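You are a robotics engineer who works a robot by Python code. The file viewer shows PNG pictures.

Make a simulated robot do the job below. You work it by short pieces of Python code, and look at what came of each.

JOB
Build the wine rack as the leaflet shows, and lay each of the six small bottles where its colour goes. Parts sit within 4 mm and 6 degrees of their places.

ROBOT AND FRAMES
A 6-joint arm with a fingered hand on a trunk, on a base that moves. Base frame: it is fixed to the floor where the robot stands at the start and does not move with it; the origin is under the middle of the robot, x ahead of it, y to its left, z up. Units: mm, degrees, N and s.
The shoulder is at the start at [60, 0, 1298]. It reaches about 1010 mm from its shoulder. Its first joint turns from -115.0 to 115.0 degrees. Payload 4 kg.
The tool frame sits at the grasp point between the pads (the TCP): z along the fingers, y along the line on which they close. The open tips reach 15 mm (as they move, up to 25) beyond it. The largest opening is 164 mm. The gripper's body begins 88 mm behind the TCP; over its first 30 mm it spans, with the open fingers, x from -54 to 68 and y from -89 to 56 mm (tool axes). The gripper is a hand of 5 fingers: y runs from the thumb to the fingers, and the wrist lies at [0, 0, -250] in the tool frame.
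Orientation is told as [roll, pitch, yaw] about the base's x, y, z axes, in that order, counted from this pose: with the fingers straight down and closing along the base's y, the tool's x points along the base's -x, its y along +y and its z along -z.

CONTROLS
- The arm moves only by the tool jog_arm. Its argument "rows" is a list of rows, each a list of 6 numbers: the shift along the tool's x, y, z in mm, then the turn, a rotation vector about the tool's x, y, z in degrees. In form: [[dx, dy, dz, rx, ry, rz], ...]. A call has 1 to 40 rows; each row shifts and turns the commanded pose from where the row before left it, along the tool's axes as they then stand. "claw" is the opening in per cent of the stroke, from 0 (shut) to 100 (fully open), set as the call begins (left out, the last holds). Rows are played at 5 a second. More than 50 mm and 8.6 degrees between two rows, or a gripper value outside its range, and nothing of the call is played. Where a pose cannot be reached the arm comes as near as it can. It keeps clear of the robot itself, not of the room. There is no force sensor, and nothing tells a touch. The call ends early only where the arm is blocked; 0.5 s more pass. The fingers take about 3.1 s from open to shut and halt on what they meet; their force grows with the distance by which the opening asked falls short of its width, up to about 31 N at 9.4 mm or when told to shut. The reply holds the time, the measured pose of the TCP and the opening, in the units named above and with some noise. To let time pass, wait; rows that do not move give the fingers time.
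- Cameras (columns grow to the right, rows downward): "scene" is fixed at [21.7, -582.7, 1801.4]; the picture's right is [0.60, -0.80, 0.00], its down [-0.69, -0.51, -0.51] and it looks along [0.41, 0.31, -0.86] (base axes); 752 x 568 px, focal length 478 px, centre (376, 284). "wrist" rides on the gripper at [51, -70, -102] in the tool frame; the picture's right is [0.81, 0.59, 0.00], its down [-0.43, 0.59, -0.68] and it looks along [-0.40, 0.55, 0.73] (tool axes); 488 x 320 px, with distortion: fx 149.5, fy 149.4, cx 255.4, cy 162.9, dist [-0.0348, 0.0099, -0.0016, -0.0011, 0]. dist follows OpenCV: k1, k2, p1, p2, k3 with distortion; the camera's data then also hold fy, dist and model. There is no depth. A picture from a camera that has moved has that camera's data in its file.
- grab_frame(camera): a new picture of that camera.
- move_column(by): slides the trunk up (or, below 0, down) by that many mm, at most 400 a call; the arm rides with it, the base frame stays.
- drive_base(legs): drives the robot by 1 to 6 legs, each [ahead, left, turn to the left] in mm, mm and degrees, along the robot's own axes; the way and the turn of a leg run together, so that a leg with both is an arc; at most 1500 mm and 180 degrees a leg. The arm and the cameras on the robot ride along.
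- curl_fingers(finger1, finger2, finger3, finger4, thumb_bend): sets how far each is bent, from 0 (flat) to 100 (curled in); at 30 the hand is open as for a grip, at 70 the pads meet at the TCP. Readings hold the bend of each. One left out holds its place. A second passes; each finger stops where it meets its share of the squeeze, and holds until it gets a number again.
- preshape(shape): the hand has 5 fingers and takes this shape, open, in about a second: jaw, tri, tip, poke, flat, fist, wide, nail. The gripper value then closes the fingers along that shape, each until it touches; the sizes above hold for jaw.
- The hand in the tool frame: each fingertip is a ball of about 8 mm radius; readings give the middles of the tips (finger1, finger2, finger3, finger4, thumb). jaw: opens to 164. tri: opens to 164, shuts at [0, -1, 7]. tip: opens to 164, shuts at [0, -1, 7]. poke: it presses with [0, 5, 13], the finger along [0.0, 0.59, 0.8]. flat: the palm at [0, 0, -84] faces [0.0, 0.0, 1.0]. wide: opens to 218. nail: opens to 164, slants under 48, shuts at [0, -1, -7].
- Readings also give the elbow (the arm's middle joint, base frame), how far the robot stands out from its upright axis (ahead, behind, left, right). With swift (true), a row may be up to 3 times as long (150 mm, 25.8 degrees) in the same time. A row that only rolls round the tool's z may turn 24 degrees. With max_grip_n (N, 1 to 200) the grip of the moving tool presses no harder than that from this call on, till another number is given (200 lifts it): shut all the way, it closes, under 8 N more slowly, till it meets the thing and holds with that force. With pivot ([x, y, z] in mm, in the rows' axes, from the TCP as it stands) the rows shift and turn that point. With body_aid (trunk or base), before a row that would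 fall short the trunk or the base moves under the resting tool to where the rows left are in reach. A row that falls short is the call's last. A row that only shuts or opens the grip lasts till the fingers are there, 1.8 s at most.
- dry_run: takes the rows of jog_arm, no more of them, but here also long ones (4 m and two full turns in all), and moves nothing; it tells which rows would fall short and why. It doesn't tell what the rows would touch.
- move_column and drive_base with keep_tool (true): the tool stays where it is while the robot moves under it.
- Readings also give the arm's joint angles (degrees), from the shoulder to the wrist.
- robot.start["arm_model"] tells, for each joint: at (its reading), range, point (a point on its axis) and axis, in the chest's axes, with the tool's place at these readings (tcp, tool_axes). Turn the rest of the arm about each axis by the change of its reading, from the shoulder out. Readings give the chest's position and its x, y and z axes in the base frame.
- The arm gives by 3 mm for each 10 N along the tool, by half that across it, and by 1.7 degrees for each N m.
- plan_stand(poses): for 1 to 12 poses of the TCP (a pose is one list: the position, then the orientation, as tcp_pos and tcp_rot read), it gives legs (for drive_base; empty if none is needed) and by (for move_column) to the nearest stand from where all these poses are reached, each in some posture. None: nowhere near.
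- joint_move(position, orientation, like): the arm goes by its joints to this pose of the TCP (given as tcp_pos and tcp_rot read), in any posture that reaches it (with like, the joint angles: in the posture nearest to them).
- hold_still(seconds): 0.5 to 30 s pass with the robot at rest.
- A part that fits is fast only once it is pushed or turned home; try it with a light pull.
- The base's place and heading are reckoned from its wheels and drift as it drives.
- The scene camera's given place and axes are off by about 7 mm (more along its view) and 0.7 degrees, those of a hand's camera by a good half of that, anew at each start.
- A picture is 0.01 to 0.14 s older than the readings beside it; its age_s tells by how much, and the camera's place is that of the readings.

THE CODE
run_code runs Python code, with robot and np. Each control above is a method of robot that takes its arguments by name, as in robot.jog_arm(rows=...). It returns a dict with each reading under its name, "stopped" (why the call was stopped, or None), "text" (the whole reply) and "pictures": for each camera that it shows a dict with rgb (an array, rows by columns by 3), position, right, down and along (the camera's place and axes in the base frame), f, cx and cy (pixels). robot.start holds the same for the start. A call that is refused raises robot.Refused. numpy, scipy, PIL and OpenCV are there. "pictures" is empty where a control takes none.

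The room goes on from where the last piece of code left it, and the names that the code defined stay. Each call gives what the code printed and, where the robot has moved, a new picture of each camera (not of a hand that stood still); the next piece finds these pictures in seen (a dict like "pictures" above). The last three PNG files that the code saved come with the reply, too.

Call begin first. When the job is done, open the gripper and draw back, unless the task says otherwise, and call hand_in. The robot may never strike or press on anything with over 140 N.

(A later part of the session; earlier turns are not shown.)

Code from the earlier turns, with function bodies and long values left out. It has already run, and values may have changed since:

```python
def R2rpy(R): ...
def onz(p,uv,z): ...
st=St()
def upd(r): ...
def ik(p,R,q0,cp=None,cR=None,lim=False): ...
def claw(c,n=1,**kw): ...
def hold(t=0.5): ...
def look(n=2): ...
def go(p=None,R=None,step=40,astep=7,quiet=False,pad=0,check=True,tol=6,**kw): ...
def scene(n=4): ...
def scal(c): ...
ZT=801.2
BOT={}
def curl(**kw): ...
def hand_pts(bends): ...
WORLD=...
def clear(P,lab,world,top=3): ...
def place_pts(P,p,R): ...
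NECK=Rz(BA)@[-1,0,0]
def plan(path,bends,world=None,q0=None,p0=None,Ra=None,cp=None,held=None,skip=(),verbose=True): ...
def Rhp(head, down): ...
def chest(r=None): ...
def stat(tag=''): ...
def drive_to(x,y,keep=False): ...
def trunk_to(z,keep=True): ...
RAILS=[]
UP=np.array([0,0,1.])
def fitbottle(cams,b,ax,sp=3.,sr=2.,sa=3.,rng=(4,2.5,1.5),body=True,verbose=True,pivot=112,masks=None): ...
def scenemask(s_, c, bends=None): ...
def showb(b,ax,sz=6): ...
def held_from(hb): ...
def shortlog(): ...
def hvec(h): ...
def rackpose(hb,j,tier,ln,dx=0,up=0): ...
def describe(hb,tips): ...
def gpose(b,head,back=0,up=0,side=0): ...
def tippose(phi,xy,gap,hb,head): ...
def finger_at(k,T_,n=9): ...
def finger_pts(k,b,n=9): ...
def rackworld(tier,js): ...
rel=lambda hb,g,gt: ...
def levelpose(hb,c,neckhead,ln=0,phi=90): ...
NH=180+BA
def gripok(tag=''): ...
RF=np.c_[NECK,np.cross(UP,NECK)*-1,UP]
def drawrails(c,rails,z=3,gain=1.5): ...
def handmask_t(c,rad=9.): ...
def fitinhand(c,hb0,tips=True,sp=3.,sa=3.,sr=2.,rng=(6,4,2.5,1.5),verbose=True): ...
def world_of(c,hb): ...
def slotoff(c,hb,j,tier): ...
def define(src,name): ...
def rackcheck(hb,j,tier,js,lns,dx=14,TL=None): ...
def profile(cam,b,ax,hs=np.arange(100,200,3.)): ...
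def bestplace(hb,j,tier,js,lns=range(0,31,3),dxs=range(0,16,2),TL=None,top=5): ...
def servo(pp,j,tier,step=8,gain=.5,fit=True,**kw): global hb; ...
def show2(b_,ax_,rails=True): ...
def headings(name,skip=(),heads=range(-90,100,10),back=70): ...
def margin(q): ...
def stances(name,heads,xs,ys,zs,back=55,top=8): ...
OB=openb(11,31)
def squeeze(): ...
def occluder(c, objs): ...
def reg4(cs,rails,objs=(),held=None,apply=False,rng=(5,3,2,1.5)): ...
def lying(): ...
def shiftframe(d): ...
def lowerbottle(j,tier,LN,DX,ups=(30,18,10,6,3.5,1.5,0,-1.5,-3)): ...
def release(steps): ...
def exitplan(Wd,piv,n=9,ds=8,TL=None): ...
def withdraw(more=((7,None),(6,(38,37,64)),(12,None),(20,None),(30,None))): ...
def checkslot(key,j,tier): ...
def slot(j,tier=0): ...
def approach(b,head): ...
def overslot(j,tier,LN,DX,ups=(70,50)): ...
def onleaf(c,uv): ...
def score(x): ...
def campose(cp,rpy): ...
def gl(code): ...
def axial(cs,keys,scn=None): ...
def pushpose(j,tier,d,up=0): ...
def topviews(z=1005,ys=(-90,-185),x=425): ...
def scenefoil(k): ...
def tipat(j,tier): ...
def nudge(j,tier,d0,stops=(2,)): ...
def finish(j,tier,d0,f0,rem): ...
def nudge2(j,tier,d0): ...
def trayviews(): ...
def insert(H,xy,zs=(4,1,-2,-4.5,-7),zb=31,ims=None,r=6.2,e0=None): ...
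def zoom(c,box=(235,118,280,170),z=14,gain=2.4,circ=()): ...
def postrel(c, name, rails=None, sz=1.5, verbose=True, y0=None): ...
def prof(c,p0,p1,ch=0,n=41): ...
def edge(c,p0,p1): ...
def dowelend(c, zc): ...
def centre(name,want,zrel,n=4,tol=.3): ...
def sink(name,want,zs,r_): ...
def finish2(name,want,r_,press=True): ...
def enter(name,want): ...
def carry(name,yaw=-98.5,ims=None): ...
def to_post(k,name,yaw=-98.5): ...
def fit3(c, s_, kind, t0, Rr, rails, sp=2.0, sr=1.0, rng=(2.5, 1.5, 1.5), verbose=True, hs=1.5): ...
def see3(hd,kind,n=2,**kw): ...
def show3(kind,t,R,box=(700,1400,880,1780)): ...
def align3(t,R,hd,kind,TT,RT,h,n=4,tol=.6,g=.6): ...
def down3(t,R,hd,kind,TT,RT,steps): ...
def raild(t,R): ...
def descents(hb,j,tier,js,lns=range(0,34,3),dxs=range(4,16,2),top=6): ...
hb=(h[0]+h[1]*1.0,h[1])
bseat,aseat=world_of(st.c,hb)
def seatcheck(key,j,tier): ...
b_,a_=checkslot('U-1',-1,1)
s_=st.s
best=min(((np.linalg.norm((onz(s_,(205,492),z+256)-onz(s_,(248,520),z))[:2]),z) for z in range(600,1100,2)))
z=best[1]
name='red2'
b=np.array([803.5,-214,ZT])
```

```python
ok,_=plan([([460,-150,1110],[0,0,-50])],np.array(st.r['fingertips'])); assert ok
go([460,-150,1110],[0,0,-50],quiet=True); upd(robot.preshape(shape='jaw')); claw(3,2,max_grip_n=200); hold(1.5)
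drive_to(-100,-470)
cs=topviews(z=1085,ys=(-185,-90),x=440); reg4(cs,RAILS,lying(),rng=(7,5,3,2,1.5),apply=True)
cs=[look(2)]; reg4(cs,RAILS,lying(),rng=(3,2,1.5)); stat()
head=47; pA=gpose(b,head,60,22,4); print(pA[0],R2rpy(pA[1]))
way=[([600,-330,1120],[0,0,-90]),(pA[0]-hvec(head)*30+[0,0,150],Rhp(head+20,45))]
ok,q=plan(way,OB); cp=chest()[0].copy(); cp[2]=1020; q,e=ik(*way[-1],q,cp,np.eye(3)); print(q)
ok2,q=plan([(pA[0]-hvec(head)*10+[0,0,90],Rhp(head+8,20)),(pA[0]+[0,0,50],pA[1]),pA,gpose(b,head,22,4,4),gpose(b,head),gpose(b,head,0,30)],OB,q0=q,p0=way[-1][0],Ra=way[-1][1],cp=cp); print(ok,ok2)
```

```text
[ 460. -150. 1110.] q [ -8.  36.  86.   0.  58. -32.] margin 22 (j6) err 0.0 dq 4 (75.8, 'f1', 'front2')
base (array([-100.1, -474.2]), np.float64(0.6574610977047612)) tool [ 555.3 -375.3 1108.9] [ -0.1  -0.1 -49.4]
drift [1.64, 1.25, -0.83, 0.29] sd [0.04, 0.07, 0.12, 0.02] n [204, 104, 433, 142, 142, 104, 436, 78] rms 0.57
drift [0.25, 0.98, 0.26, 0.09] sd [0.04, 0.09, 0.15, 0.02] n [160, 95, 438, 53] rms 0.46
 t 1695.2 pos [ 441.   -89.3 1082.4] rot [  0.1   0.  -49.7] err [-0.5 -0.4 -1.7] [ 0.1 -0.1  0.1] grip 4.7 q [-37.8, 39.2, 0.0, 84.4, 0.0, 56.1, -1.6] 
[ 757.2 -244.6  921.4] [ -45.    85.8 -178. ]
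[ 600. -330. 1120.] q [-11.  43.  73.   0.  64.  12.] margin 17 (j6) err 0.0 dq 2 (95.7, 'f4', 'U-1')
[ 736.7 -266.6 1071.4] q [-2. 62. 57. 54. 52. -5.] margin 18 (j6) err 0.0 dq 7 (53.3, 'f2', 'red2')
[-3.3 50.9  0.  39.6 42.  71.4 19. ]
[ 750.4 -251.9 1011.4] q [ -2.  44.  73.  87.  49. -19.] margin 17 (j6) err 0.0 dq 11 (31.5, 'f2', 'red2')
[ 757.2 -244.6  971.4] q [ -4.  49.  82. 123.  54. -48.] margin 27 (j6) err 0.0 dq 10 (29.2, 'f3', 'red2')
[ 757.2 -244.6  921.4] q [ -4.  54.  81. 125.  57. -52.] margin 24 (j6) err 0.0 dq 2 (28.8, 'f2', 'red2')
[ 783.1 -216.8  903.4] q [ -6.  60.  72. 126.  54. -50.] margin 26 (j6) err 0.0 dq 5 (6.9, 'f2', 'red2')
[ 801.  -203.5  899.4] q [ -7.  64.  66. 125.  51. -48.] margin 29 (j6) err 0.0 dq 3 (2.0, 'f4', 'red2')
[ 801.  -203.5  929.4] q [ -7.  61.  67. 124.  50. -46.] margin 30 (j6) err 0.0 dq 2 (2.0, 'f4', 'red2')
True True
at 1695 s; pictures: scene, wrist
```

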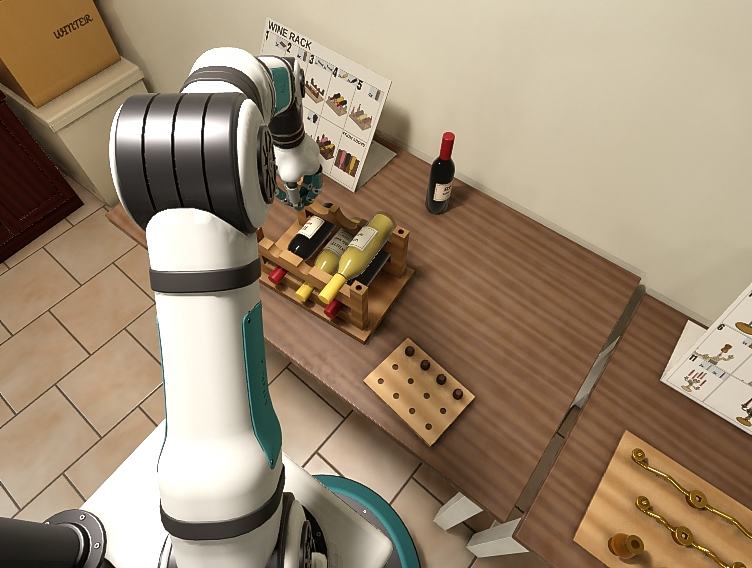

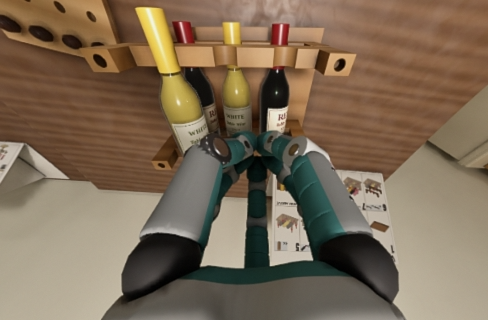

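```python
way=[([600,-330,1120],[0,0,-90]),(pA[0]-hvec(head)*45+[0,0,135],Rhp(head+20,42))]
ok,q=plan(way,OB); cp=chest()[0].copy(); cp[2]=1020; q,e=ik(*way[-1],q,cp,np.eye(3)); print(q)
ok2,q=plan([(pA[0]-hvec(head)*10+[0,0,90],Rhp(head+8,20)),(pA[0]+[0,0,50],pA[1]),pA],OB,q0=q,p0=way[-1][0],Ra=way[-1][1],cp=cp); assert ok and ok2
go([460,-130,1120],quiet=True); go(*way[0],quiet=True); curl(finger1=OB[0],finger2=OB[1],finger3=OB[2],finger4=OB[3],thumb_bend=OB[4]); hold(1)
go(*way[1],astep=6,step=25,quiet=True)
trunk_to(1020)
go(pA[0]-hvec(head)*10+[0,0,90],Rhp(head+8,20),astep=4,step=20,quiet=True); go(pA[0]+[0,0,50],pA[1],astep=4,step=20); ca=look(2)
go(*pA,step=12); print(st.r['bend'],st.r['fingertips'])
cb=look(2); st.c=cb; st.s=scal(scene(3))
b3,ax3=fitbottle([ca,cb],b,UP.copy(),sp=5,sr=.5,sa=2,rng=(8,6,4,2.5,1.5)); print(b3,ax3*100)
showb(b3,ax3)
```

```text
[ 600. -330. 1120.] q [-11.  43.  73.   0.  64.  12.] margin 17 (j6) err 0.0 dq 2 (95.7, 'f4', 'U-1')
[ 726.5 -277.5 1056.4] q [ -1.  61.  62.  60.  51. -13.] margin 19 (j6) err 0.0 dq 8 (51.6, 'f2', 'red2')
[-1.8 46.4  0.  50.8 47.2 66.9 11.7]
[ 750.4 -251.9 1011.4] q [ -2.  44.  73.  87.  49. -19.] margin 20 (j6) err 0.0 dq 10 (31.5, 'f2', 'red2')
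[ 757.2 -244.6  971.4] q [ -4.  49.  82. 123.  54. -48.] margin 27 (j6) err 0.0 dq 10 (29.2, 'f3', 'red2')
[ 757.2 -244.6  921.4] q [ -4.  54.  81. 125.  57. -52.] margin 24 (j6) err 0.0 dq 2 (28.8, 'f2', 'red2')
chest [ -94.4 -473.8 1022. ] tool moved [-0.4  0.7  1. ]
 t 1710.5 pos [ 757.1 -243.8  969.3] rot [-47.2  85.9 179.6] err [-0.1  0.9 -2. ] [ 0.2 -0.1 -0.1] grip 92.6 q [-3.2, 49.6, 0.0, 81.6, 123.2, 54.5, -48.0] 
 t 1712.4 pos [ 755.2 -242.5  921.5] rot [ -46.6   85.8 -179.8] err [-1.9  2.2  0.2] [ 0.1 -0.  -0.1] grip 92.6 q [-3.3, 54.8, 0.0, 80.4, 125.5, 56.6, -51.9] 
[12.0, 41.0, 37.0, 31.0, 55.0] [[105.7, -34.4, -6.9], [39.7, 54.6, 7.1], [-44.7, 60.6, 7.0], [-82.8, -26.1, 6.7], [0.2, -39.0, 7.2]]
n [88, 70] moved [ 2.7  6.9 -3. ] tilt [ 0.1  0.  -0. ] sd [0.67, 0.68, 0.14, 0.31, 0.31]
[ 806.1 -207.1  798.2] [  0.1   0.  100. ]
at 1713 s; pictures: scene, wrist, a.png
```

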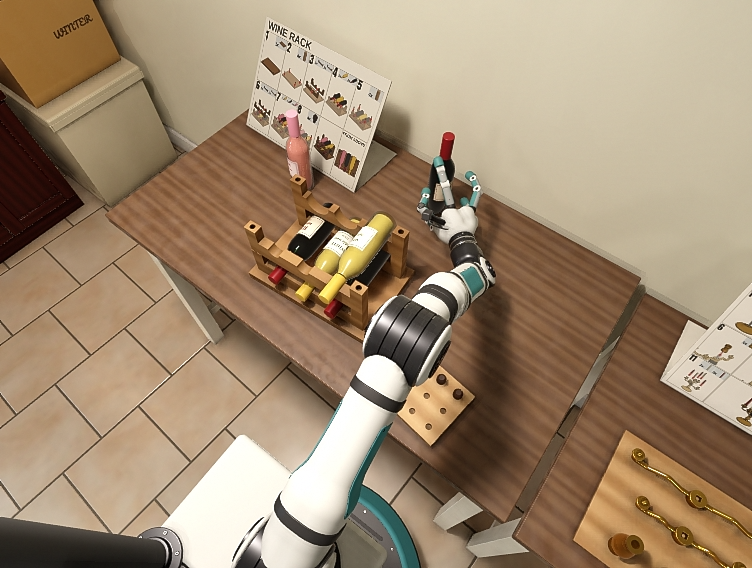

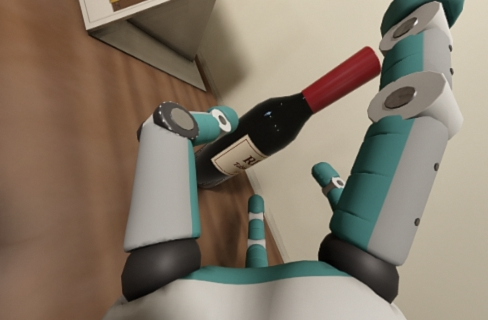

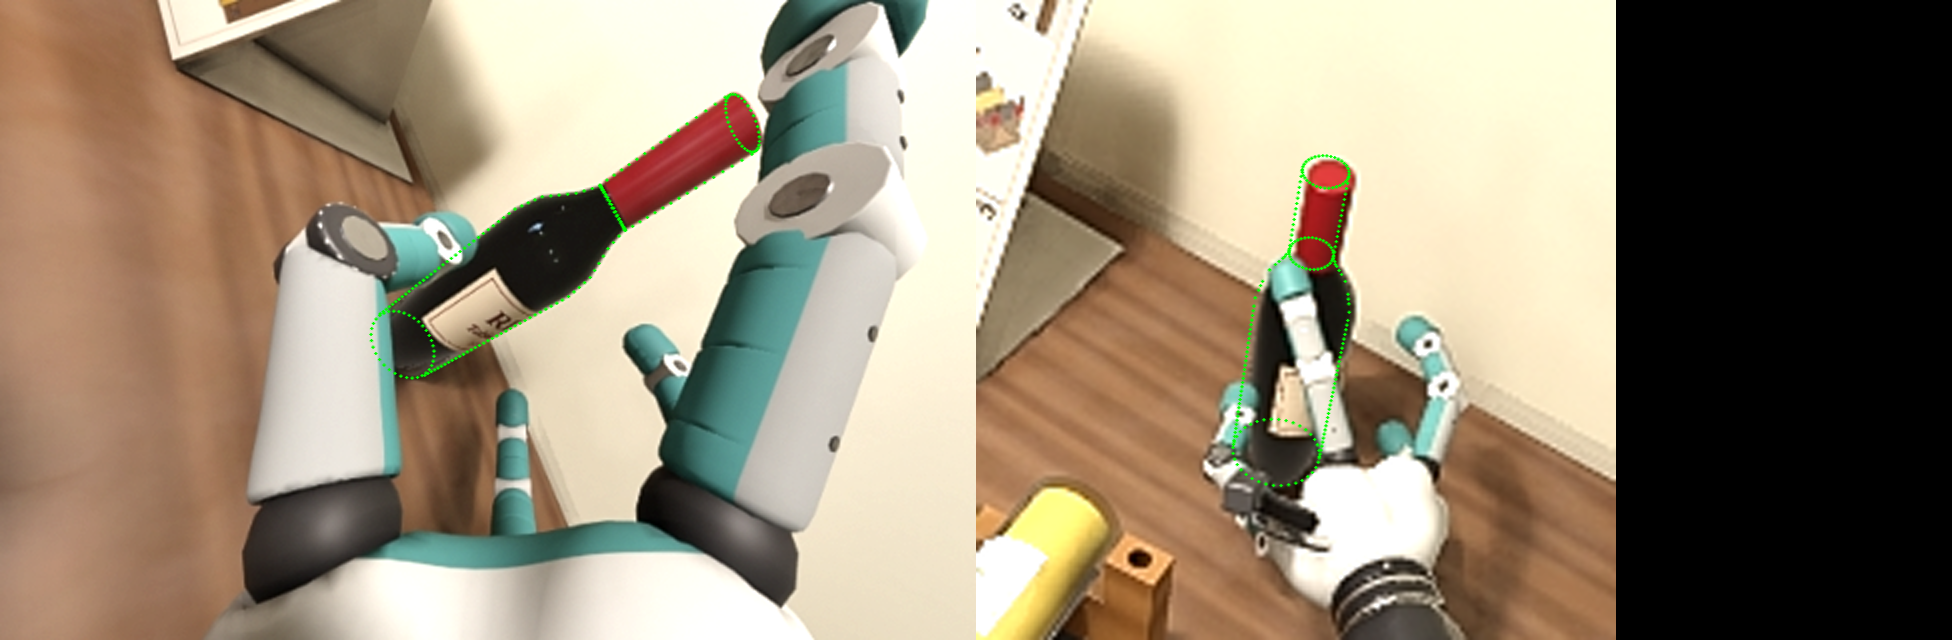

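```python
b=np.array([806.8,-208.6,ZT]); BOT[name]=b; WORLD[name]=('bottle',b,UP.copy())
hb=approach(b,head)
```

```text
n [73] moved [-0.   0.9 -1.9] tilt [ 0.5  0.1 -0. ] sd [0.45, 0.42, 0.33, 0.22, 0.2]
seen [-0.2  0.8 98.1] cmd-meas [ 1.1 -0.9  0.6]
[12.0, 47.0, 44.0, 31.0, 60.0]
  in hand: grip height 98.0, y 9.2, z -5.7, lean y -3.0 z -2.9
n 94 hg 100.1 y 8.8 z -5.6 lean y -2.8 z -2.8 sd [0.4 0.4 0.4 0.3 0.4] tip h [131.3  61.5 101.5] past [14.  10.7 12.3] gaps [2.6 2.9 2.1]
[[207.8 -37.9   3.9]
 [131.3  37.8  14. ]
 [ 61.5  39.1  10.7]
 [ 18.7 -38.9   8.4]
 [101.5 -37.3  12.3]]
at 1718 s; pictures: scene, wrist, a.png
```

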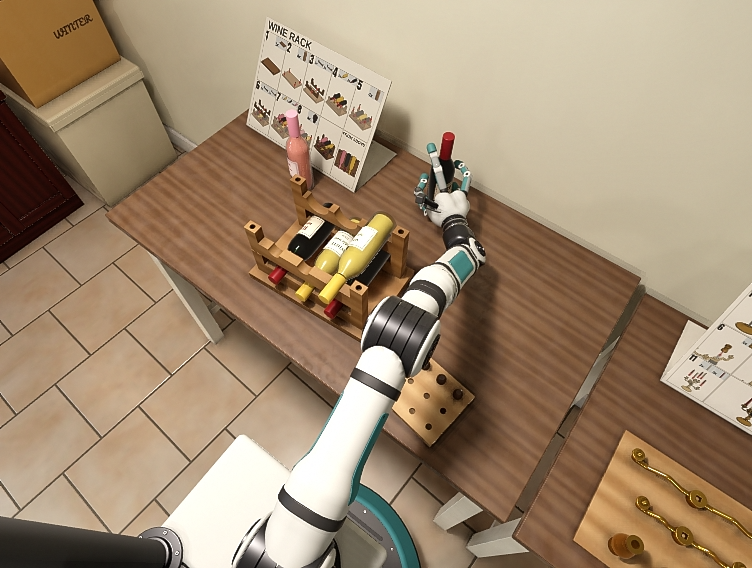

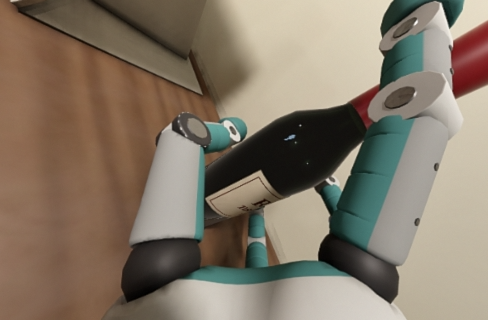

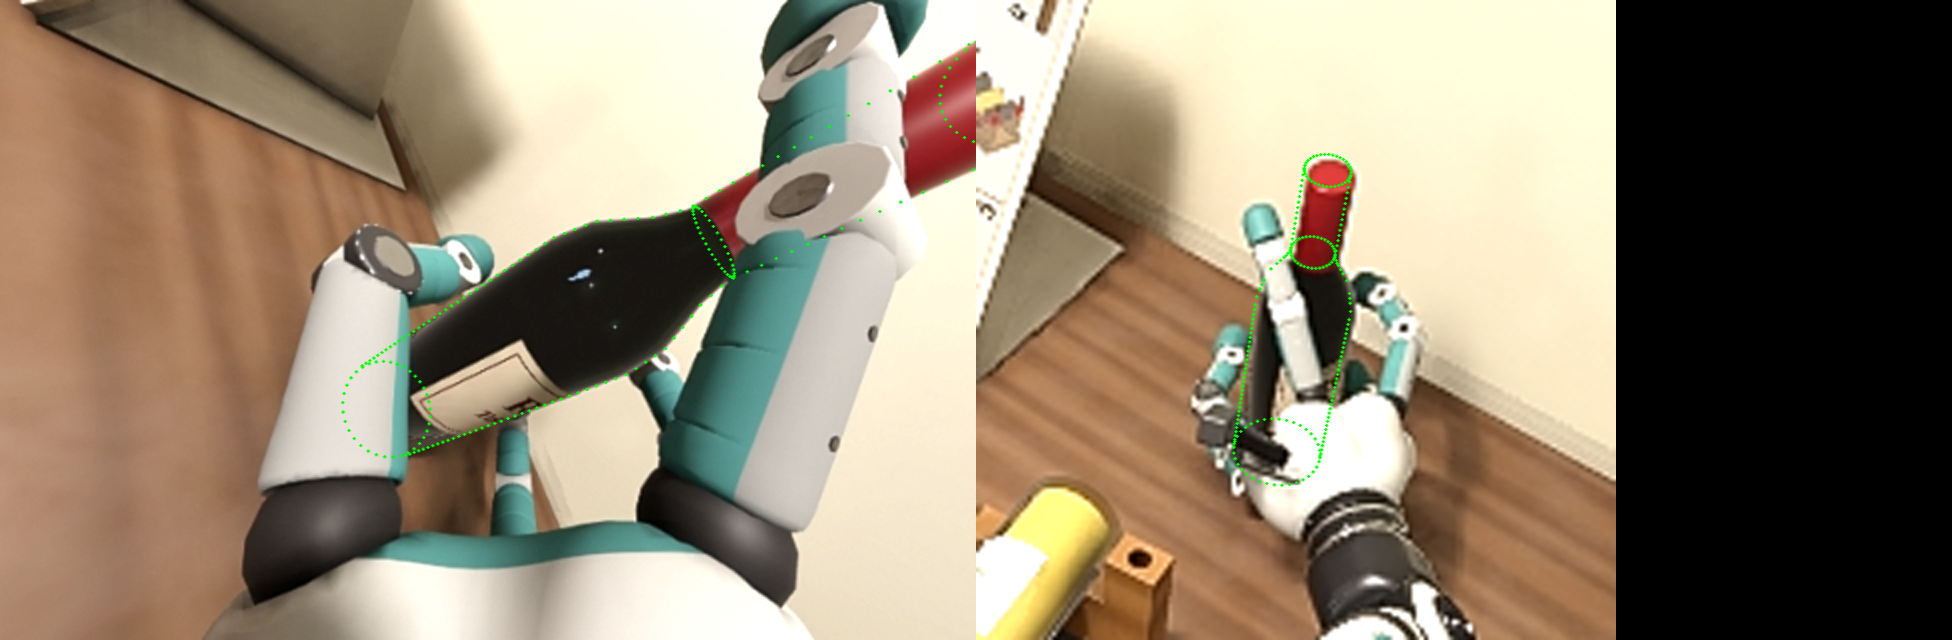

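```python
go(st.p+st.R@[0,0,1.1]-[0,0,1.3],quiet=True)
hb=squeeze(); WORLD.pop(name)
D=describe(hb,st.c['tips'])[[1,2,4]]; assert D[:,2].min()>11
go(st.p+[0,0,22],step=6,quiet=True); curl(finger1=42,finger4=3); hold(1); shortlog(); print(st.r['fingertips'])
c=look(2); st.c=c; st.s=scal(scene(3)); hb=fitinhand(c,hb); T0=np.array(st.r['fingertips']); BH=list(T0); showb(*world_of(c,hb))
cen=(lambda w:w[0]+w[1]*95)(world_of(c,hb)); print(cen)
way1=[levelpose(hb,cen+[-30,-30,60],head+4,0,5),levelpose(hb,(690,-330,1040),head+15,0,42)]
ok,q=plan(way1,BH,held=held_from(hb))
cp=chest()[0].copy(); cp[2]=1280; q,e=ik(*way1[-1],q,cp,np.eye(3)); print(q,e)
way2=[levelpose(hb,(610,-350,1085),75,0,82),levelpose(hb,(540,-300,1090),125,0,84),levelpose(hb,(500,-200,1090),165,5,86),levelpose(hb,(490,-140,1080),NH,15,88),rackpose(hb,0,1,24,11,90),rackpose(hb,0,1,24,11,40),rackpose(hb,0,1,24,11,15)]
ok2,q=plan(way2,BH,held=held_from(hb),q0=q,p0=way1[-1][0],Ra=way1[-1][1],cp=cp); print(ok,ok2)
```

```text
t 1720.2 bend [12.0, 45.0, 44.0, 31.0, 70.0] f2 [28.3 49.1 13. ] f3 [-32.4  51.   11.5] th [ -0.1 -12.8   8.8]
  t 1721.5 bend [12.0, 45.0, 43.0, 31.0, 68.0] f2 [27.5 52.3 12.5] f3 [-31.9  53.1  10.3] th [ -0.4 -10.3   5.6]
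n 68 hg 100.0 y 20.0 z -9.1 lean y -0.0 z -1.5 sd [0.5 0.6 0.5 0.8 0.7] tip h [127.   67.6  99.3] past [22.3 18.5 14.7] gaps [-4.7 -3.6 -3.6]
n 69 hg 100.0 y 20.0 z -9.1 lean y -0.0 z -1.5 sd [0.5 0.6 0.5 0.8 0.7] tip h [127.   67.6  99.3] past [22.3 18.6 14.7] gaps [-4.6 -3.5 -3.6]
  t 1725.7 bend [37.0, 45.0, 43.0, 10.0, 70.0] f2 [27.5 52.3 12.5] f3 [-31.8  54.5   9.9] th [-1.1 -9.6  8. ]
[[71.2, -24.1, 8.1], [27.5, 52.3, 12.5], [-31.8, 54.5, 9.9], [-108.4, -35.0, -9.1], [-1.1, -9.6, 8.0]]
n 79 hg 100.3 y 21.2 z -8.6 lean y -0.3 z -1.7 sd [0.6 0.6 0.5 0.4 0.4] tip h [127.   67.8  98.8] past [21.9 17.5 16.5] gaps [-5.6 -3.6 -2.4]
[ 813.3 -217.7  924.4]
[ 772.4 -227.4  988.7] q [ -4.  50.  74. 112.  51. -40.] margin 30 (j6) err 0.0 dq 4 (34.3, 'f4', 'table')
[ 675.9 -311.4 1038.1] q [ 1. 33. 74. 49. 58.  6.] margin 23 (j6) err 0.0 dq 10 (82.0, 'f4', 'table')
[ -0.2  53.    0.   80.6  67.5  43.7 -22.1] 2.6266012083339193e-13
[ 591.1 -338.5 1077.2] q [-10.  43.  81.   7.  54.  21.] margin 27 (j6) err 0.0 dq 10 (86.9, 'f1', 'back2')
[ 519.2 -307.3 1082. ] q [-15.  36.  91.   5.  54. -23.] margin 26 (j6) err 0.0 dq 5 (78.7, 'f2', 'back2')
[ 489.  -219.7 1083.7] q [-27.  38.  87.  -3.  60. -47.] margin 21 (j6) err 0.0 dq 3 (72.6, 'held', 'back2')
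[ 486.3 -163.  1077.4] q [-36.  45.  78. -14.  66. -52.] margin 15 (j6) err 0.0 dq 3 (77.8, 'held', 'U-1')
[ 480.8 -150.8 1038.6] q [-40.  52.  73. -22.  70. -44.] margin 11 (j6) err 0.0 dq 4 (57.2, 'f3', 'back2')
[ 480.8 -150.8  988.6] q [-40.  57.  72. -22.  66. -42.] margin 12 (j6) err 0.0 dq 2 (11.9, 'held', 'back2')
[ 480.8 -150.8  963.6] q [-40.  59.  71. -22.  64. -41.] margin 16 (j6) err 0.0 dq 1 (-13.1, 'held', 'back2')
True False
at 1726 s; pictures: scene, wrist, a.png
```

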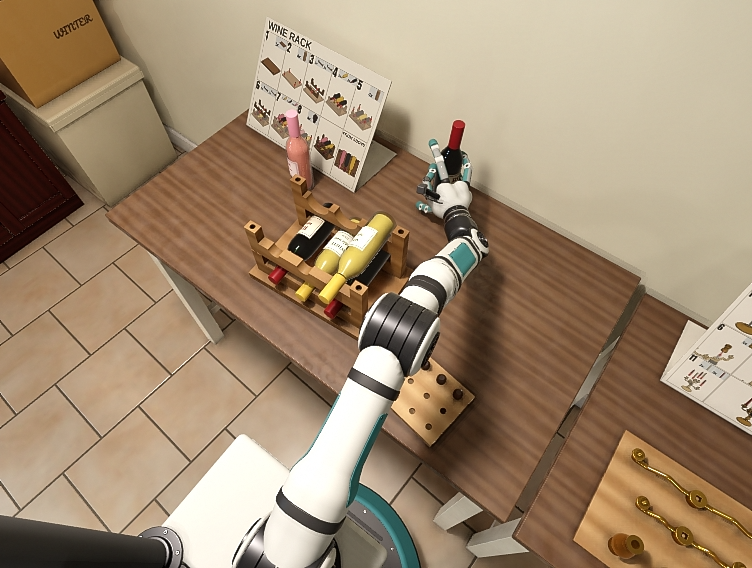

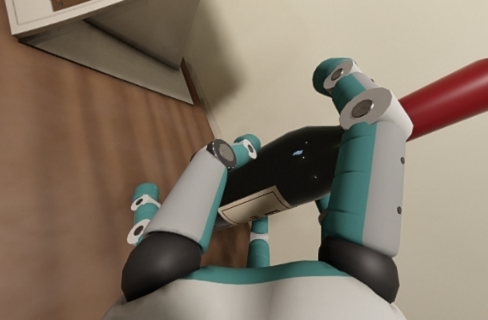

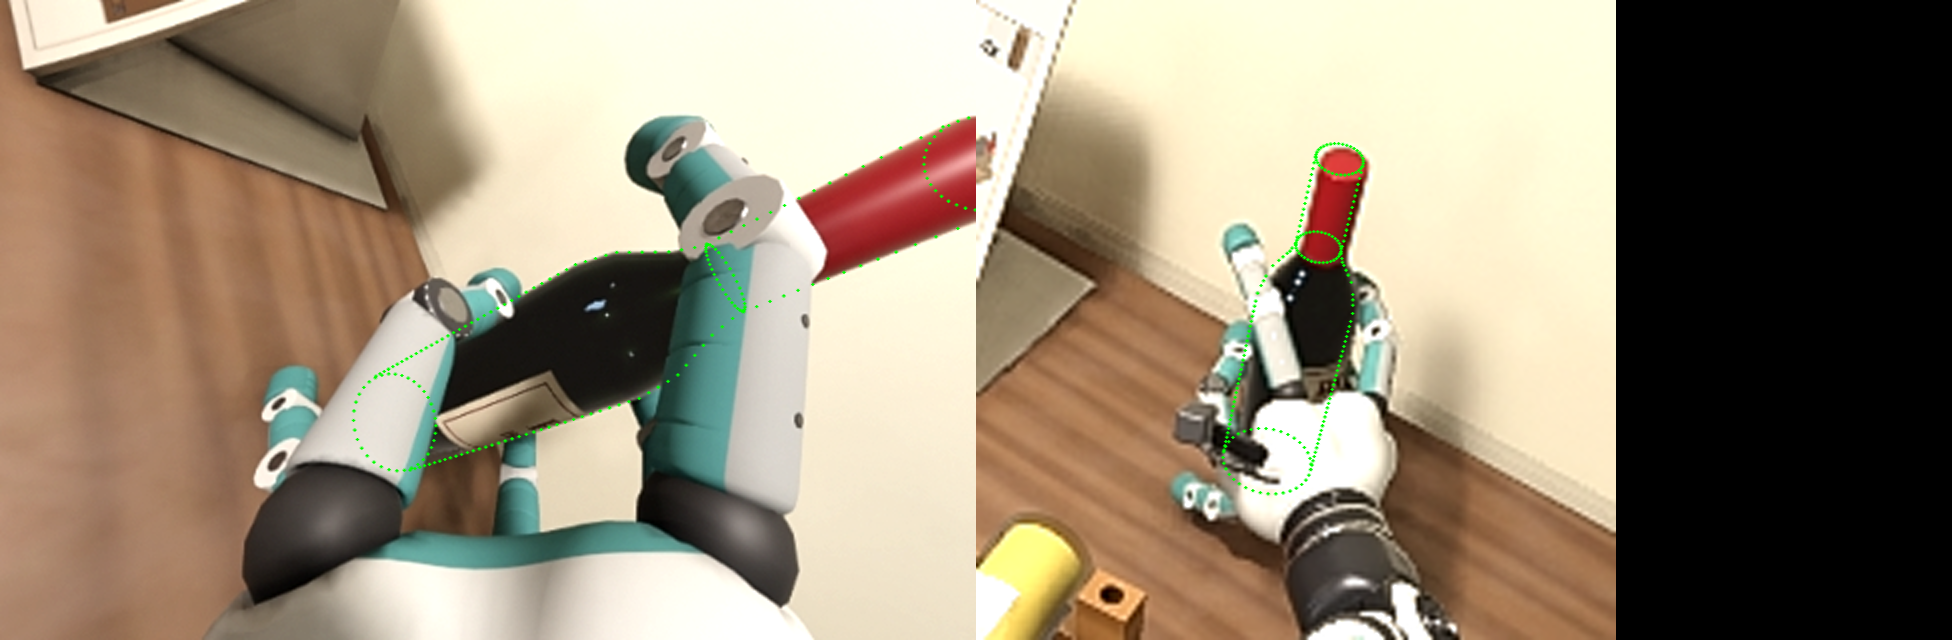

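```python
hb=(hb[0]+hb[1]*1.3,hb[1]); print(st.r['trunk travel left (down, up)'])
go(*way1[0],step=12,astep=3,quiet=True); gripok(); go(*way1[1],step=10,astep=3,quiet=True); gripok()
trunk_to(1290); gripok()
ok,q=plan(way2[:4],BH,held=held_from(hb),verbose=False); assert ok
go(*way2[0],step=10,astep=3,quiet=True); gripok()
for w_ in way2[1:4]: go(*w_,step=15,astep=5,quiet=True); gripok()
c=look(2); st.c=c; h=fitinhand(c,hb); print(st.r['bend'],c['tips'])
L=descents(hb,0,1,(-1,),top=10); st.s=scal(scene(3)); show2(*world_of(c,hb))
```

```text
[-551.0, 439.0]
 tips moved 0.0
 tips moved 0.0
chest [ -93.4 -474.2 1287.1] tool moved [-2.2 -1.4  0.2]
 tips moved 1.0
 tips moved 1.0
 tips moved 1.0
 tips moved 1.0
 tips moved 1.8
n 82 hg 100.7 y 21.0 z -9.4 lean y -1.2 z -1.6 sd [0.7 0.6 0.4 0.4 0.3] tip h [126.9  68.3 100.6] past [22.7 18.6 16.6] gaps [-5.  -3.8 -4. ]
[37.0, 45.0, 43.0, 10.0, 70.0] [[  71.2  -24.1    8.1]
 [  27.5   52.3   12.5]
 [ -31.1   54.9   10. ]
 [-107.7  -34.5   -8.2]
 [  -0.2   -7.8    7.2]]
(33, 14, [(3.8, 'o3', 'back2', 0), (3.8, 'oth', 'nb-1', 0), (4.1, 'o3', 'back2', -10), (4.5, 'o3', 'back2', -25)])
(30, 14, [(3.4, 'f1', 'front2', 0), (3.4, 'oth', 'nb-1', 0), (3.8, 'o3', 'back2', 0), (4.1, 'o3', 'back2', -10)])
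(27, 14, [(1.9, 'f1', 'front2', 0), (3.1, 'oth', 'nb-1', 0), (3.3, 'f4', 'nb-1', 0), (4.1, 'o3', 'back2', -10)])
(27, 12, [(1.8, 'o3', 'back2', 0), (2.1, 'o3', 'back2', -10), (2.5, 'o3', 'back2', -25), (3.1, 'oth', 'nb-1', 0)])
(30, 12, [(1.8, 'o3', 'back2', 0), (2.1, 'o3', 'back2', -10), (2.5, 'o3', 'back2', -25), (3.4, 'oth', 'nb-1', 0)])
(33, 12, [(1.8, 'o3', 'back2', 0), (2.1, 'o3', 'back2', -10), (2.5, 'o3', 'back2', -25), (3.8, 'oth', 'nb-1', 0)])
(24, 14, [(0.6, 'f4', 'nb-1', 0), (0.9, 'f1', 'front2', 0), (3.0, 'oth', 'nb-1', 0), (4.1, 'o3', 'back2', -10)])
(24, 12, [(0.4, 'f4', 'nb-1', 0), (1.8, 'o3', 'back2', 0), (2.1, 'o3', 'back2', -10), (2.5, 'o3', 'back2', -25)])
(24, 10, [(-0.2, 'o3', 'back2', 0), (0.1, 'o3', 'back2', -10), (0.5, 'o3', 'back2', -25), (0.6, 'f4', 'nb-1', 0)])
(27, 10, [(-0.2, 'o3', 'back2', 0), (0.1, 'o3', 'back2', -10), (0.5, 'o3', 'back2', -25), (3.1, 'oth', 'nb-1', 0)])
release [38.7 37.4 67.5]
at 1747 s; pictures: scene, wrist, a.png
```

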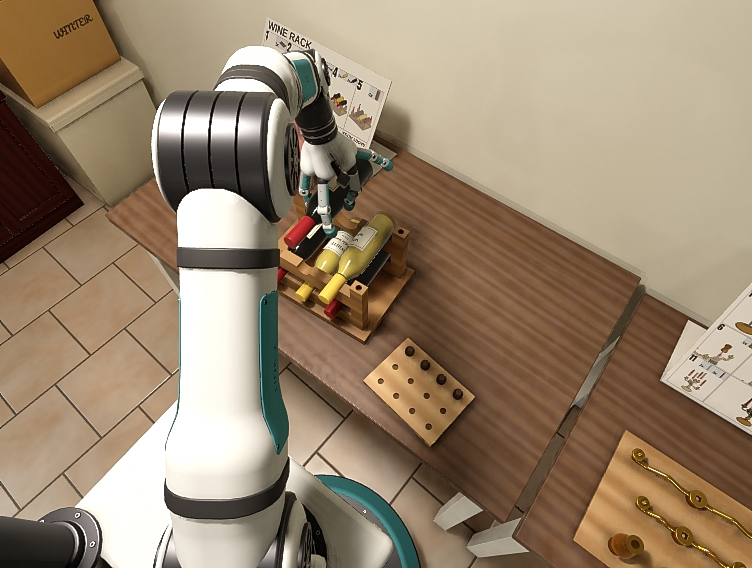

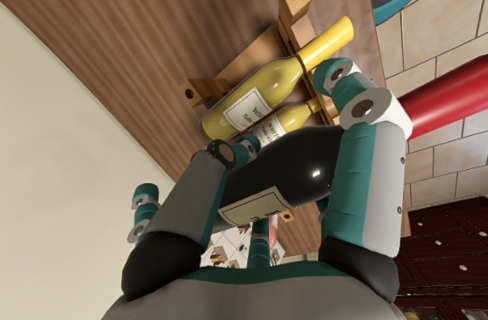

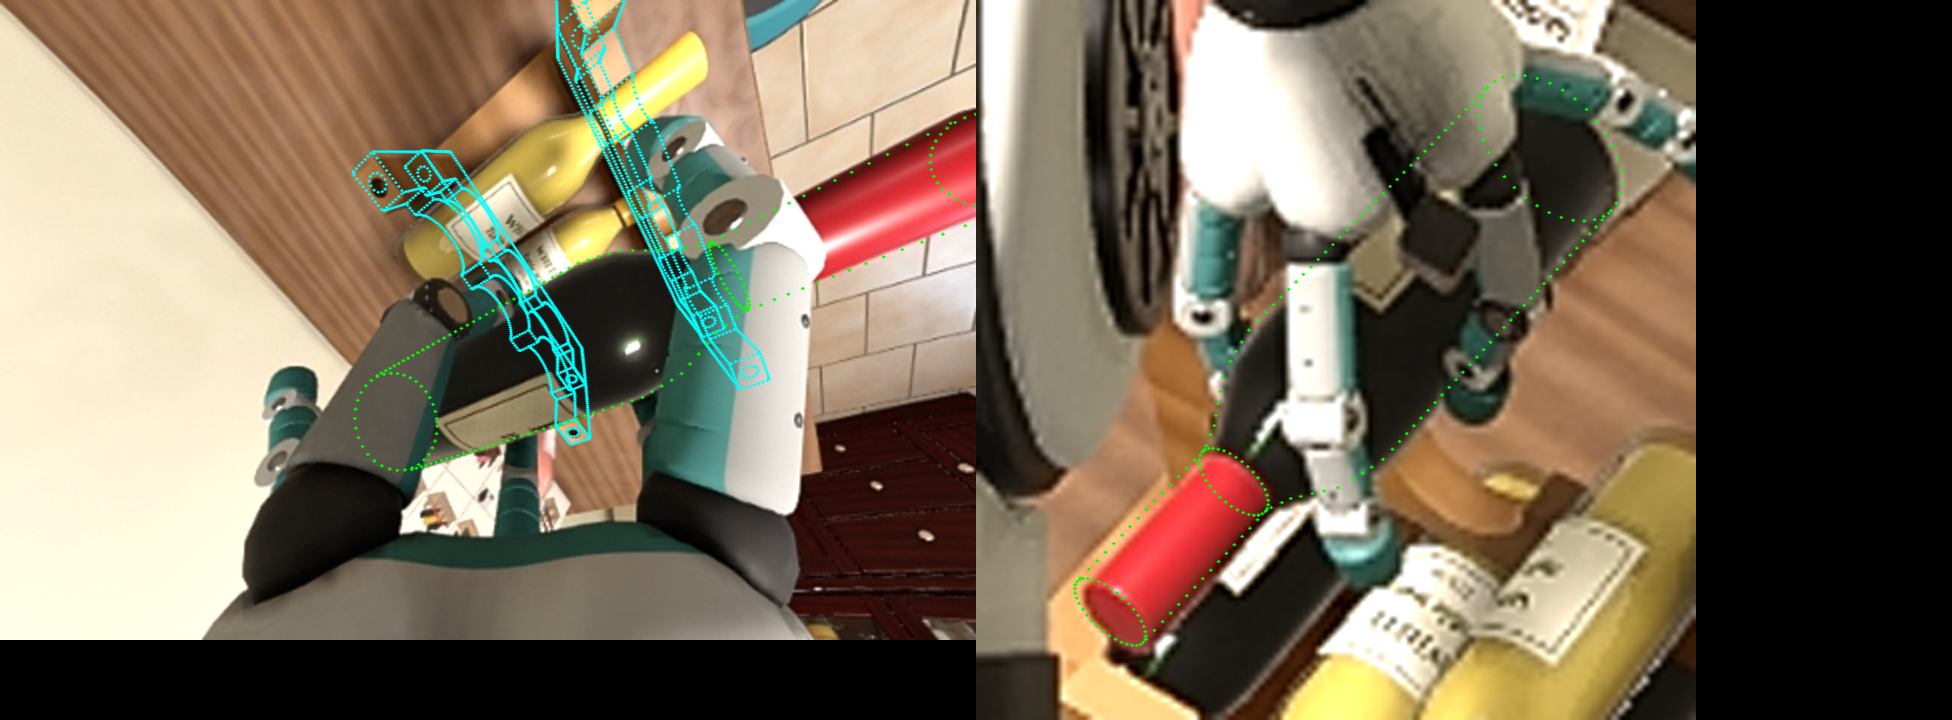

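```python
LN,DX=28,13; j,tier=0,1
trunk_to(1340); gripok()
pp=rackpose(hb,j,tier,LN,DX,90); ok,_=plan([pp,rackpose(hb,j,tier,LN,DX,50),rackpose(hb,j,tier,LN,DX,0)],BH); assert ok
go(*pp,step=15,astep=4,quiet=True); gripok()
Y,h=overslot(j,tier,LN,DX)
bw,aw=world_of(st.c,hb); b2,a2=fitbottle([st.c,st.s],bw,aw,sp=2,sr=1,sa=3,masks={1:scenemask(st.s,st.c)}); print((b2-bw)@RF,(a2-aw)@RF*100)
```

```text
chest [ -94.7 -471.6 1338.9] tool moved [1.5 0.5 0.8]
 tips moved 1.8
[ 480.1 -150.7 1040.2] q [-40.  59.  70. -25.  69. -40.] margin 12 (j6) err 0.0 dq 4 (56.0, 'f3', 'back2')
[ 480.1 -150.7 1000.2] q [-40.  64.  68. -25.  67. -39.] margin 13 (j6) err 0.0 dq 2 (22.4, 'f3', 'back2')
[ 480.1 -150.7  950.2] q [-40.  70.  64. -26.  65. -38.] margin 15 (j6) err 0.0 dq 2 (3.2, 'f1', 'front2')
 tips moved 1.8
cmd-meas [0.1 0.6 0.7] [-0.3 -0.1 -0. ] tips [  71.2  -24.1    8.1   27.3   51.7   11.8  -30.    55.    10.2 -107.7  -34.5   -8.2   -0.2   -7.8    7.2]
  neckward 14.8 | at back rail left,up [ 0.1 69.9] | at front rail [ 0.2 70.5]
cmd-meas [ 0.  -0.4  0.3] [-0.3 -0.  -0.1] tips [  71.2  -24.1    8.1   27.3   51.7   11.8  -30.    55.    10.2 -107.7  -34.5   -8.2   -0.2   -7.8    7.2]
  neckward 13.8 | at back rail left,up [ 1.  50.4] | at front rail [ 0.9 50.6]
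drift [-1.82, -2.57, 0.59, -0.2] sd [0.08, 0.14, 0.18, 0.03] n [60, 62, 63, 239] rms 0.52
drift [-0.48, -2.09, 0.78, -0.13] sd [0.08, 0.14, 0.17, 0.03] n [56, 50, 63, 213] rms 0.56
drift [-0.31, -1.82, 1.02, -0.33] sd [0.07, 0.1, 0.1, 0.03] n [49, 59, 81, 196] rms 0.62
n 75 hg 102.5 y 20.2 z -10.3 lean y -1.0 z -1.3 sd [0.6 0.6 0.4 0.4 0.3] tip h [128.7  71.4 102.4] past [22.7 19.8 17.5] gaps [-4.9 -2.5 -4.3]
n [38, 31] moved [-1. -0.  1.] tilt [ 0.1 -1.   0.4] sd [0.9, 0.56, 1.42, 0.48, 0.32]
[1.  2.1 0.1] [-0.  -1.8  0.8]
at 1754 s; pictures: scene, wrist, a.png
```

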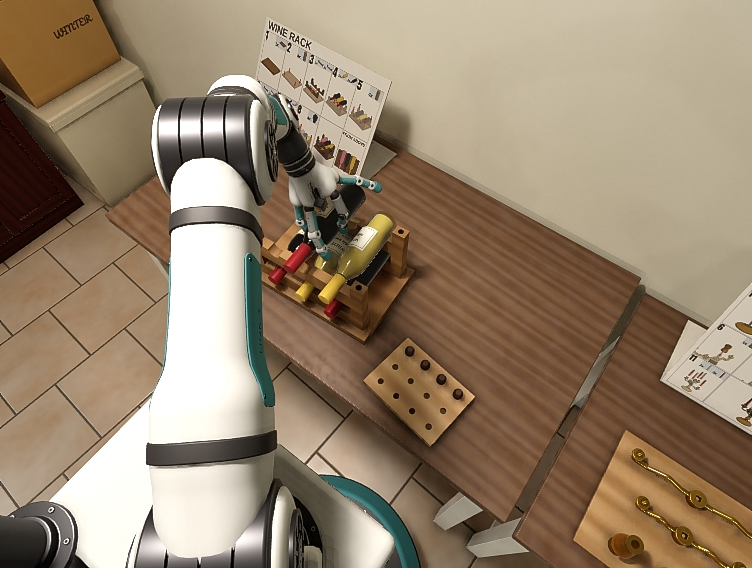

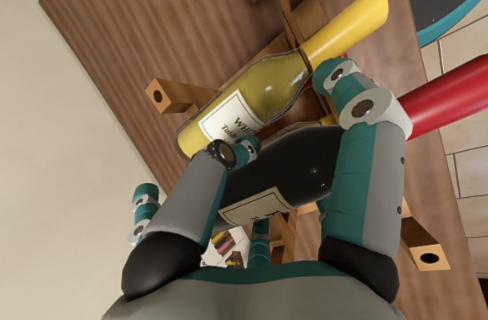

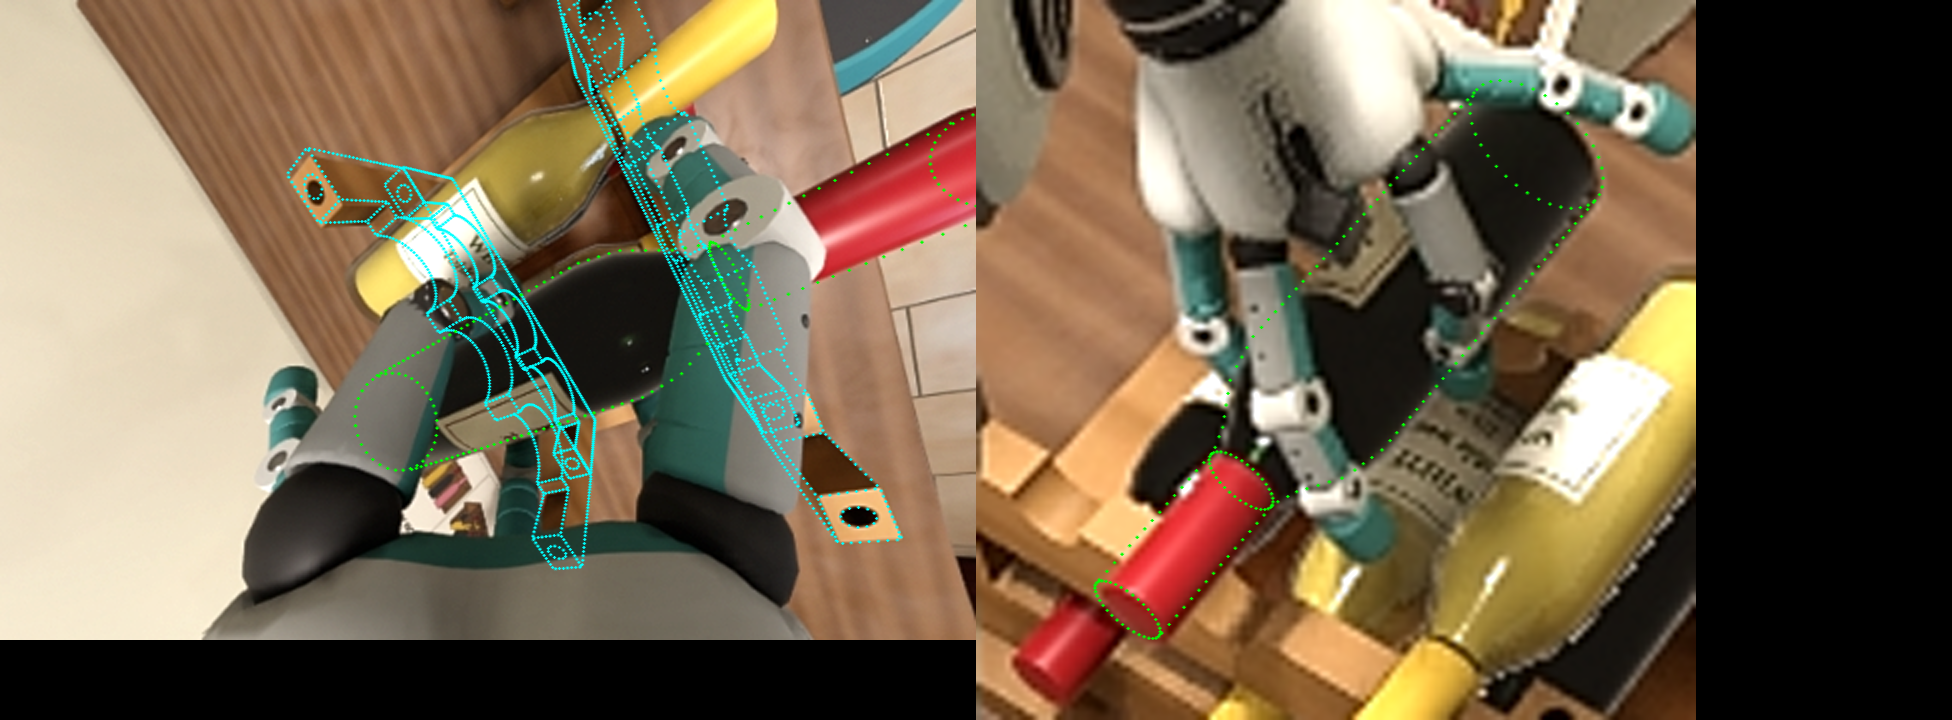

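```python
shiftframe([-.4,-1.8,.8]); hb=(h[0]+h[1]*3.0+[0,.4,.5],h[1]); T0=np.array(st.r['fingertips'])
lowerbottle(j,tier,LN,DX,ups=(30,18,9,5,2.5,.5,-1.5,-3))
```

```text
cmd-meas [0.2 0.4 0.8] [0.1 0.  0.1] tips [  71.2  -24.1    8.1   27.3   51.7   11.8  -30.    55.    10.2 -107.7  -34.5   -8.2   -0.2   -7.8    7.2]
  neckward 13.5 | at back rail left,up [-0.5 29.7] | at front rail [-0.1 29.6]
 tips moved 0.0
cmd-meas [ 0.8 -1.   0.4] [-0.1  0.   0.1] tips [  71.2  -24.1    8.1   27.3   51.7   11.8  -30.    55.    10.2 -107.7  -34.5   -8.2   -0.2   -7.8    7.2]
  neckward 13.9 | at back rail left,up [ 1.1 18.2] | at front rail [ 1.5 18.2]
 tips moved 0.0
cmd-meas [ 0.1 -0.6  0.9] [-0.1  0.   0.2] tips [  71.2  -24.1    8.1   27.3   51.7   11.8  -30.    55.    10.2 -107.7  -34.5   -8.2   -0.2   -7.8    7.2]
  neckward 12.8 | at back rail left,up [0.2 8.6] | at front rail [0.6 8.6]
 tips moved 0.0
cmd-meas [-0.3 -0.8  0.6] [-0.1 -0.   0.2] tips [  71.2  -24.1    8.1   27.3   51.7   11.8  -30.    55.    10.2 -107.7  -34.5   -8.2   -0.2   -7.8    7.2]
  neckward 12.5 | at back rail left,up [0.3 5.1] | at front rail [0.6 5.2]
 tips moved 0.0
cmd-meas [ 0.4 -0.   0.6] [-0.1  0.   0.2] tips [  71.2  -24.1    8.1   27.3   51.7   11.8  -30.    55.    10.2 -107.7  -34.5   -8.2   -0.2   -7.8    7.2]
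  neckward 13.2 | at back rail left,up [-0.5  2.6] | at front rail [-0.2  2.6]
 tips moved 0.0
cmd-meas [ 0.2 -1.4 -0.2] [-0.1  0.   0.2] tips [  71.2  -24.1    8.1   27.3   51.7   11.8  -30.    55.    10.2 -107.7  -34.5   -8.2   -0.2   -7.8    7.2]
  neckward 12.9 | at back rail left,up [0.9 1.5] | at front rail [1.2 1.4]
 tips moved 0.0
cmd-meas [ 0.8 -0.5 -1.2] [-0.2  0.2  0.3] tips [  71.2  -24.1    8.1   27.3   51.7   11.8  -30.    55.    10.2 -107.7  -34.5   -8.2   -0.2   -7.8    7.2]
  neckward 13.5 | at back rail left,up [-0.   0.7] | at front rail [0.5 0.1]
 tips moved 0.0
touch at -1.5
[(0.9, 'f1', 'front2'), (2.8, 'f4', 'U-1'), (7.9, 'th', 'U-1'), (8.4, 'f1', 'U-1'), (12.2, 'f3', 'back2'), (12.6, 'f2', 'L0')]
at 1764 s; pictures: scene, wrist, a.png
```

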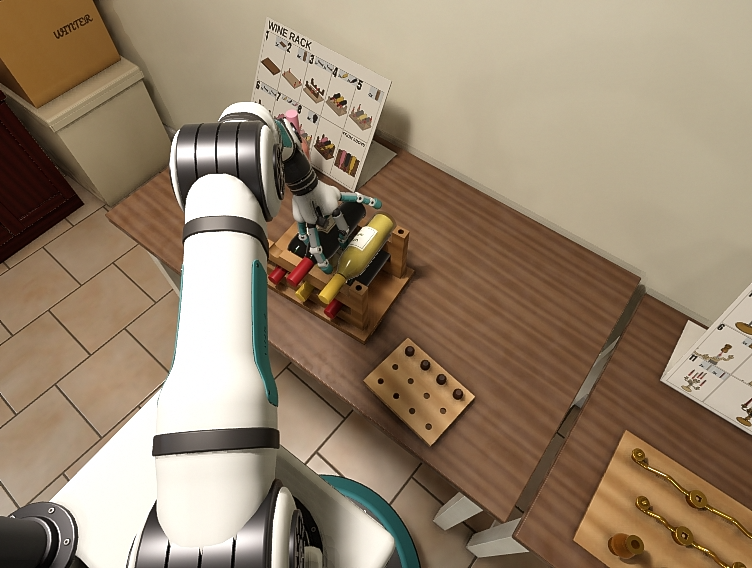

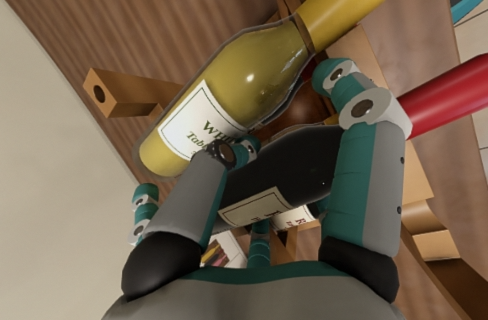

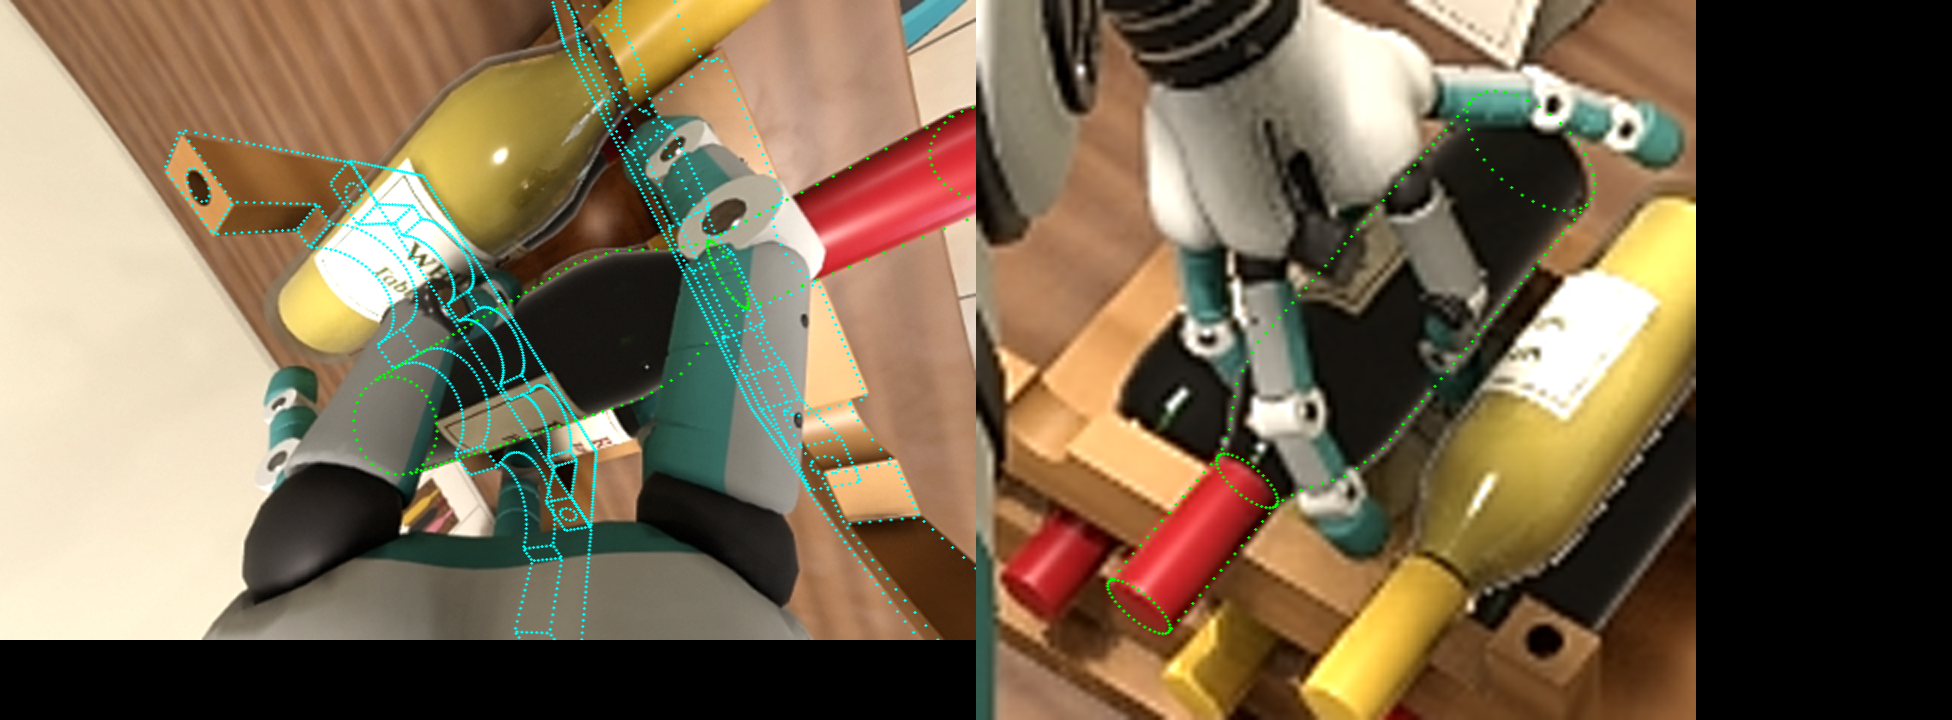

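```python
go(st.p+[0,0,.7],quiet=True); bseat,aseat=world_of(st.c,hb)
release([(42,41,68),(38.5,37.5,66)])
seatcheck('U0',0,1); st.s=scal(scene(3)); show2(WORLD['U0'][1],NECK)
```

```text
t 1765.4 bend [42.0, 42.0, 41.0, 1.0, 69.0] f2 [35.9 53.7  7.9] f3 [-37.3  55.8   7.2] th [ -0.7 -10.4   7.7]
  t 1766.7 bend [42.0, 38.0, 37.0, 1.0, 65.0] f2 [43.1 59.3  7.3] f3 [-44.   61.    7.2] th [  0.1 -17.3   6.3]
cmd-meas [ 1.4 -1.5  1.2] [[62.1, -20.3, 7.3], [43.1, 59.3, 7.3], [-44.4, 61.1, 5.9], [-111.5, -36.2, -10.2], [-0.4, -15.9, 5.8]]
0 [(1.2, 'th', 'U0'), (2.4, 'th', 'U-1'), (3.7, 'f3', 'back2'), (3.8, 'f3', 'U0'), (4.6, 'f4', 'U-1')]
7 [(-1.2, 'th', 'U0'), (3.9, 'f3', 'U0'), (3.9, 'f3', 'back2'), (5.0, 'f2', 'U0'), (6.3, 'th', 'U-1')]
13 [(-2.3, 'th', 'U0'), (4.0, 'f3', 'U0'), (4.0, 'f3', 'back2'), (5.1, 'f2', 'U0'), (9.4, 'f1', 'U0')]
25 [(-1.3, 'th', 'U0'), (4.2, 'f3', 'back2'), (5.2, 'f3', 'U0'), (5.7, 'f2', 'U0'), (9.6, 'f1', 'U0')]
45 [(6.7, 'f3', 'back2'), (8.0, 'th', 'U0'), (13.0, 'f2', 'U0'), (13.5, 'f3', 'U0'), (16.3, 'f1', 'U0')]
75 [(28.4, 'f3', 'back2'), (31.1, 'th', 'U0'), (33.6, 'f2', 'U0'), (35.2, 'f3', 'U0'), (36.5, 'f1', 'U0')]
at 1767 s; pictures: scene, wrist, a.png
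```

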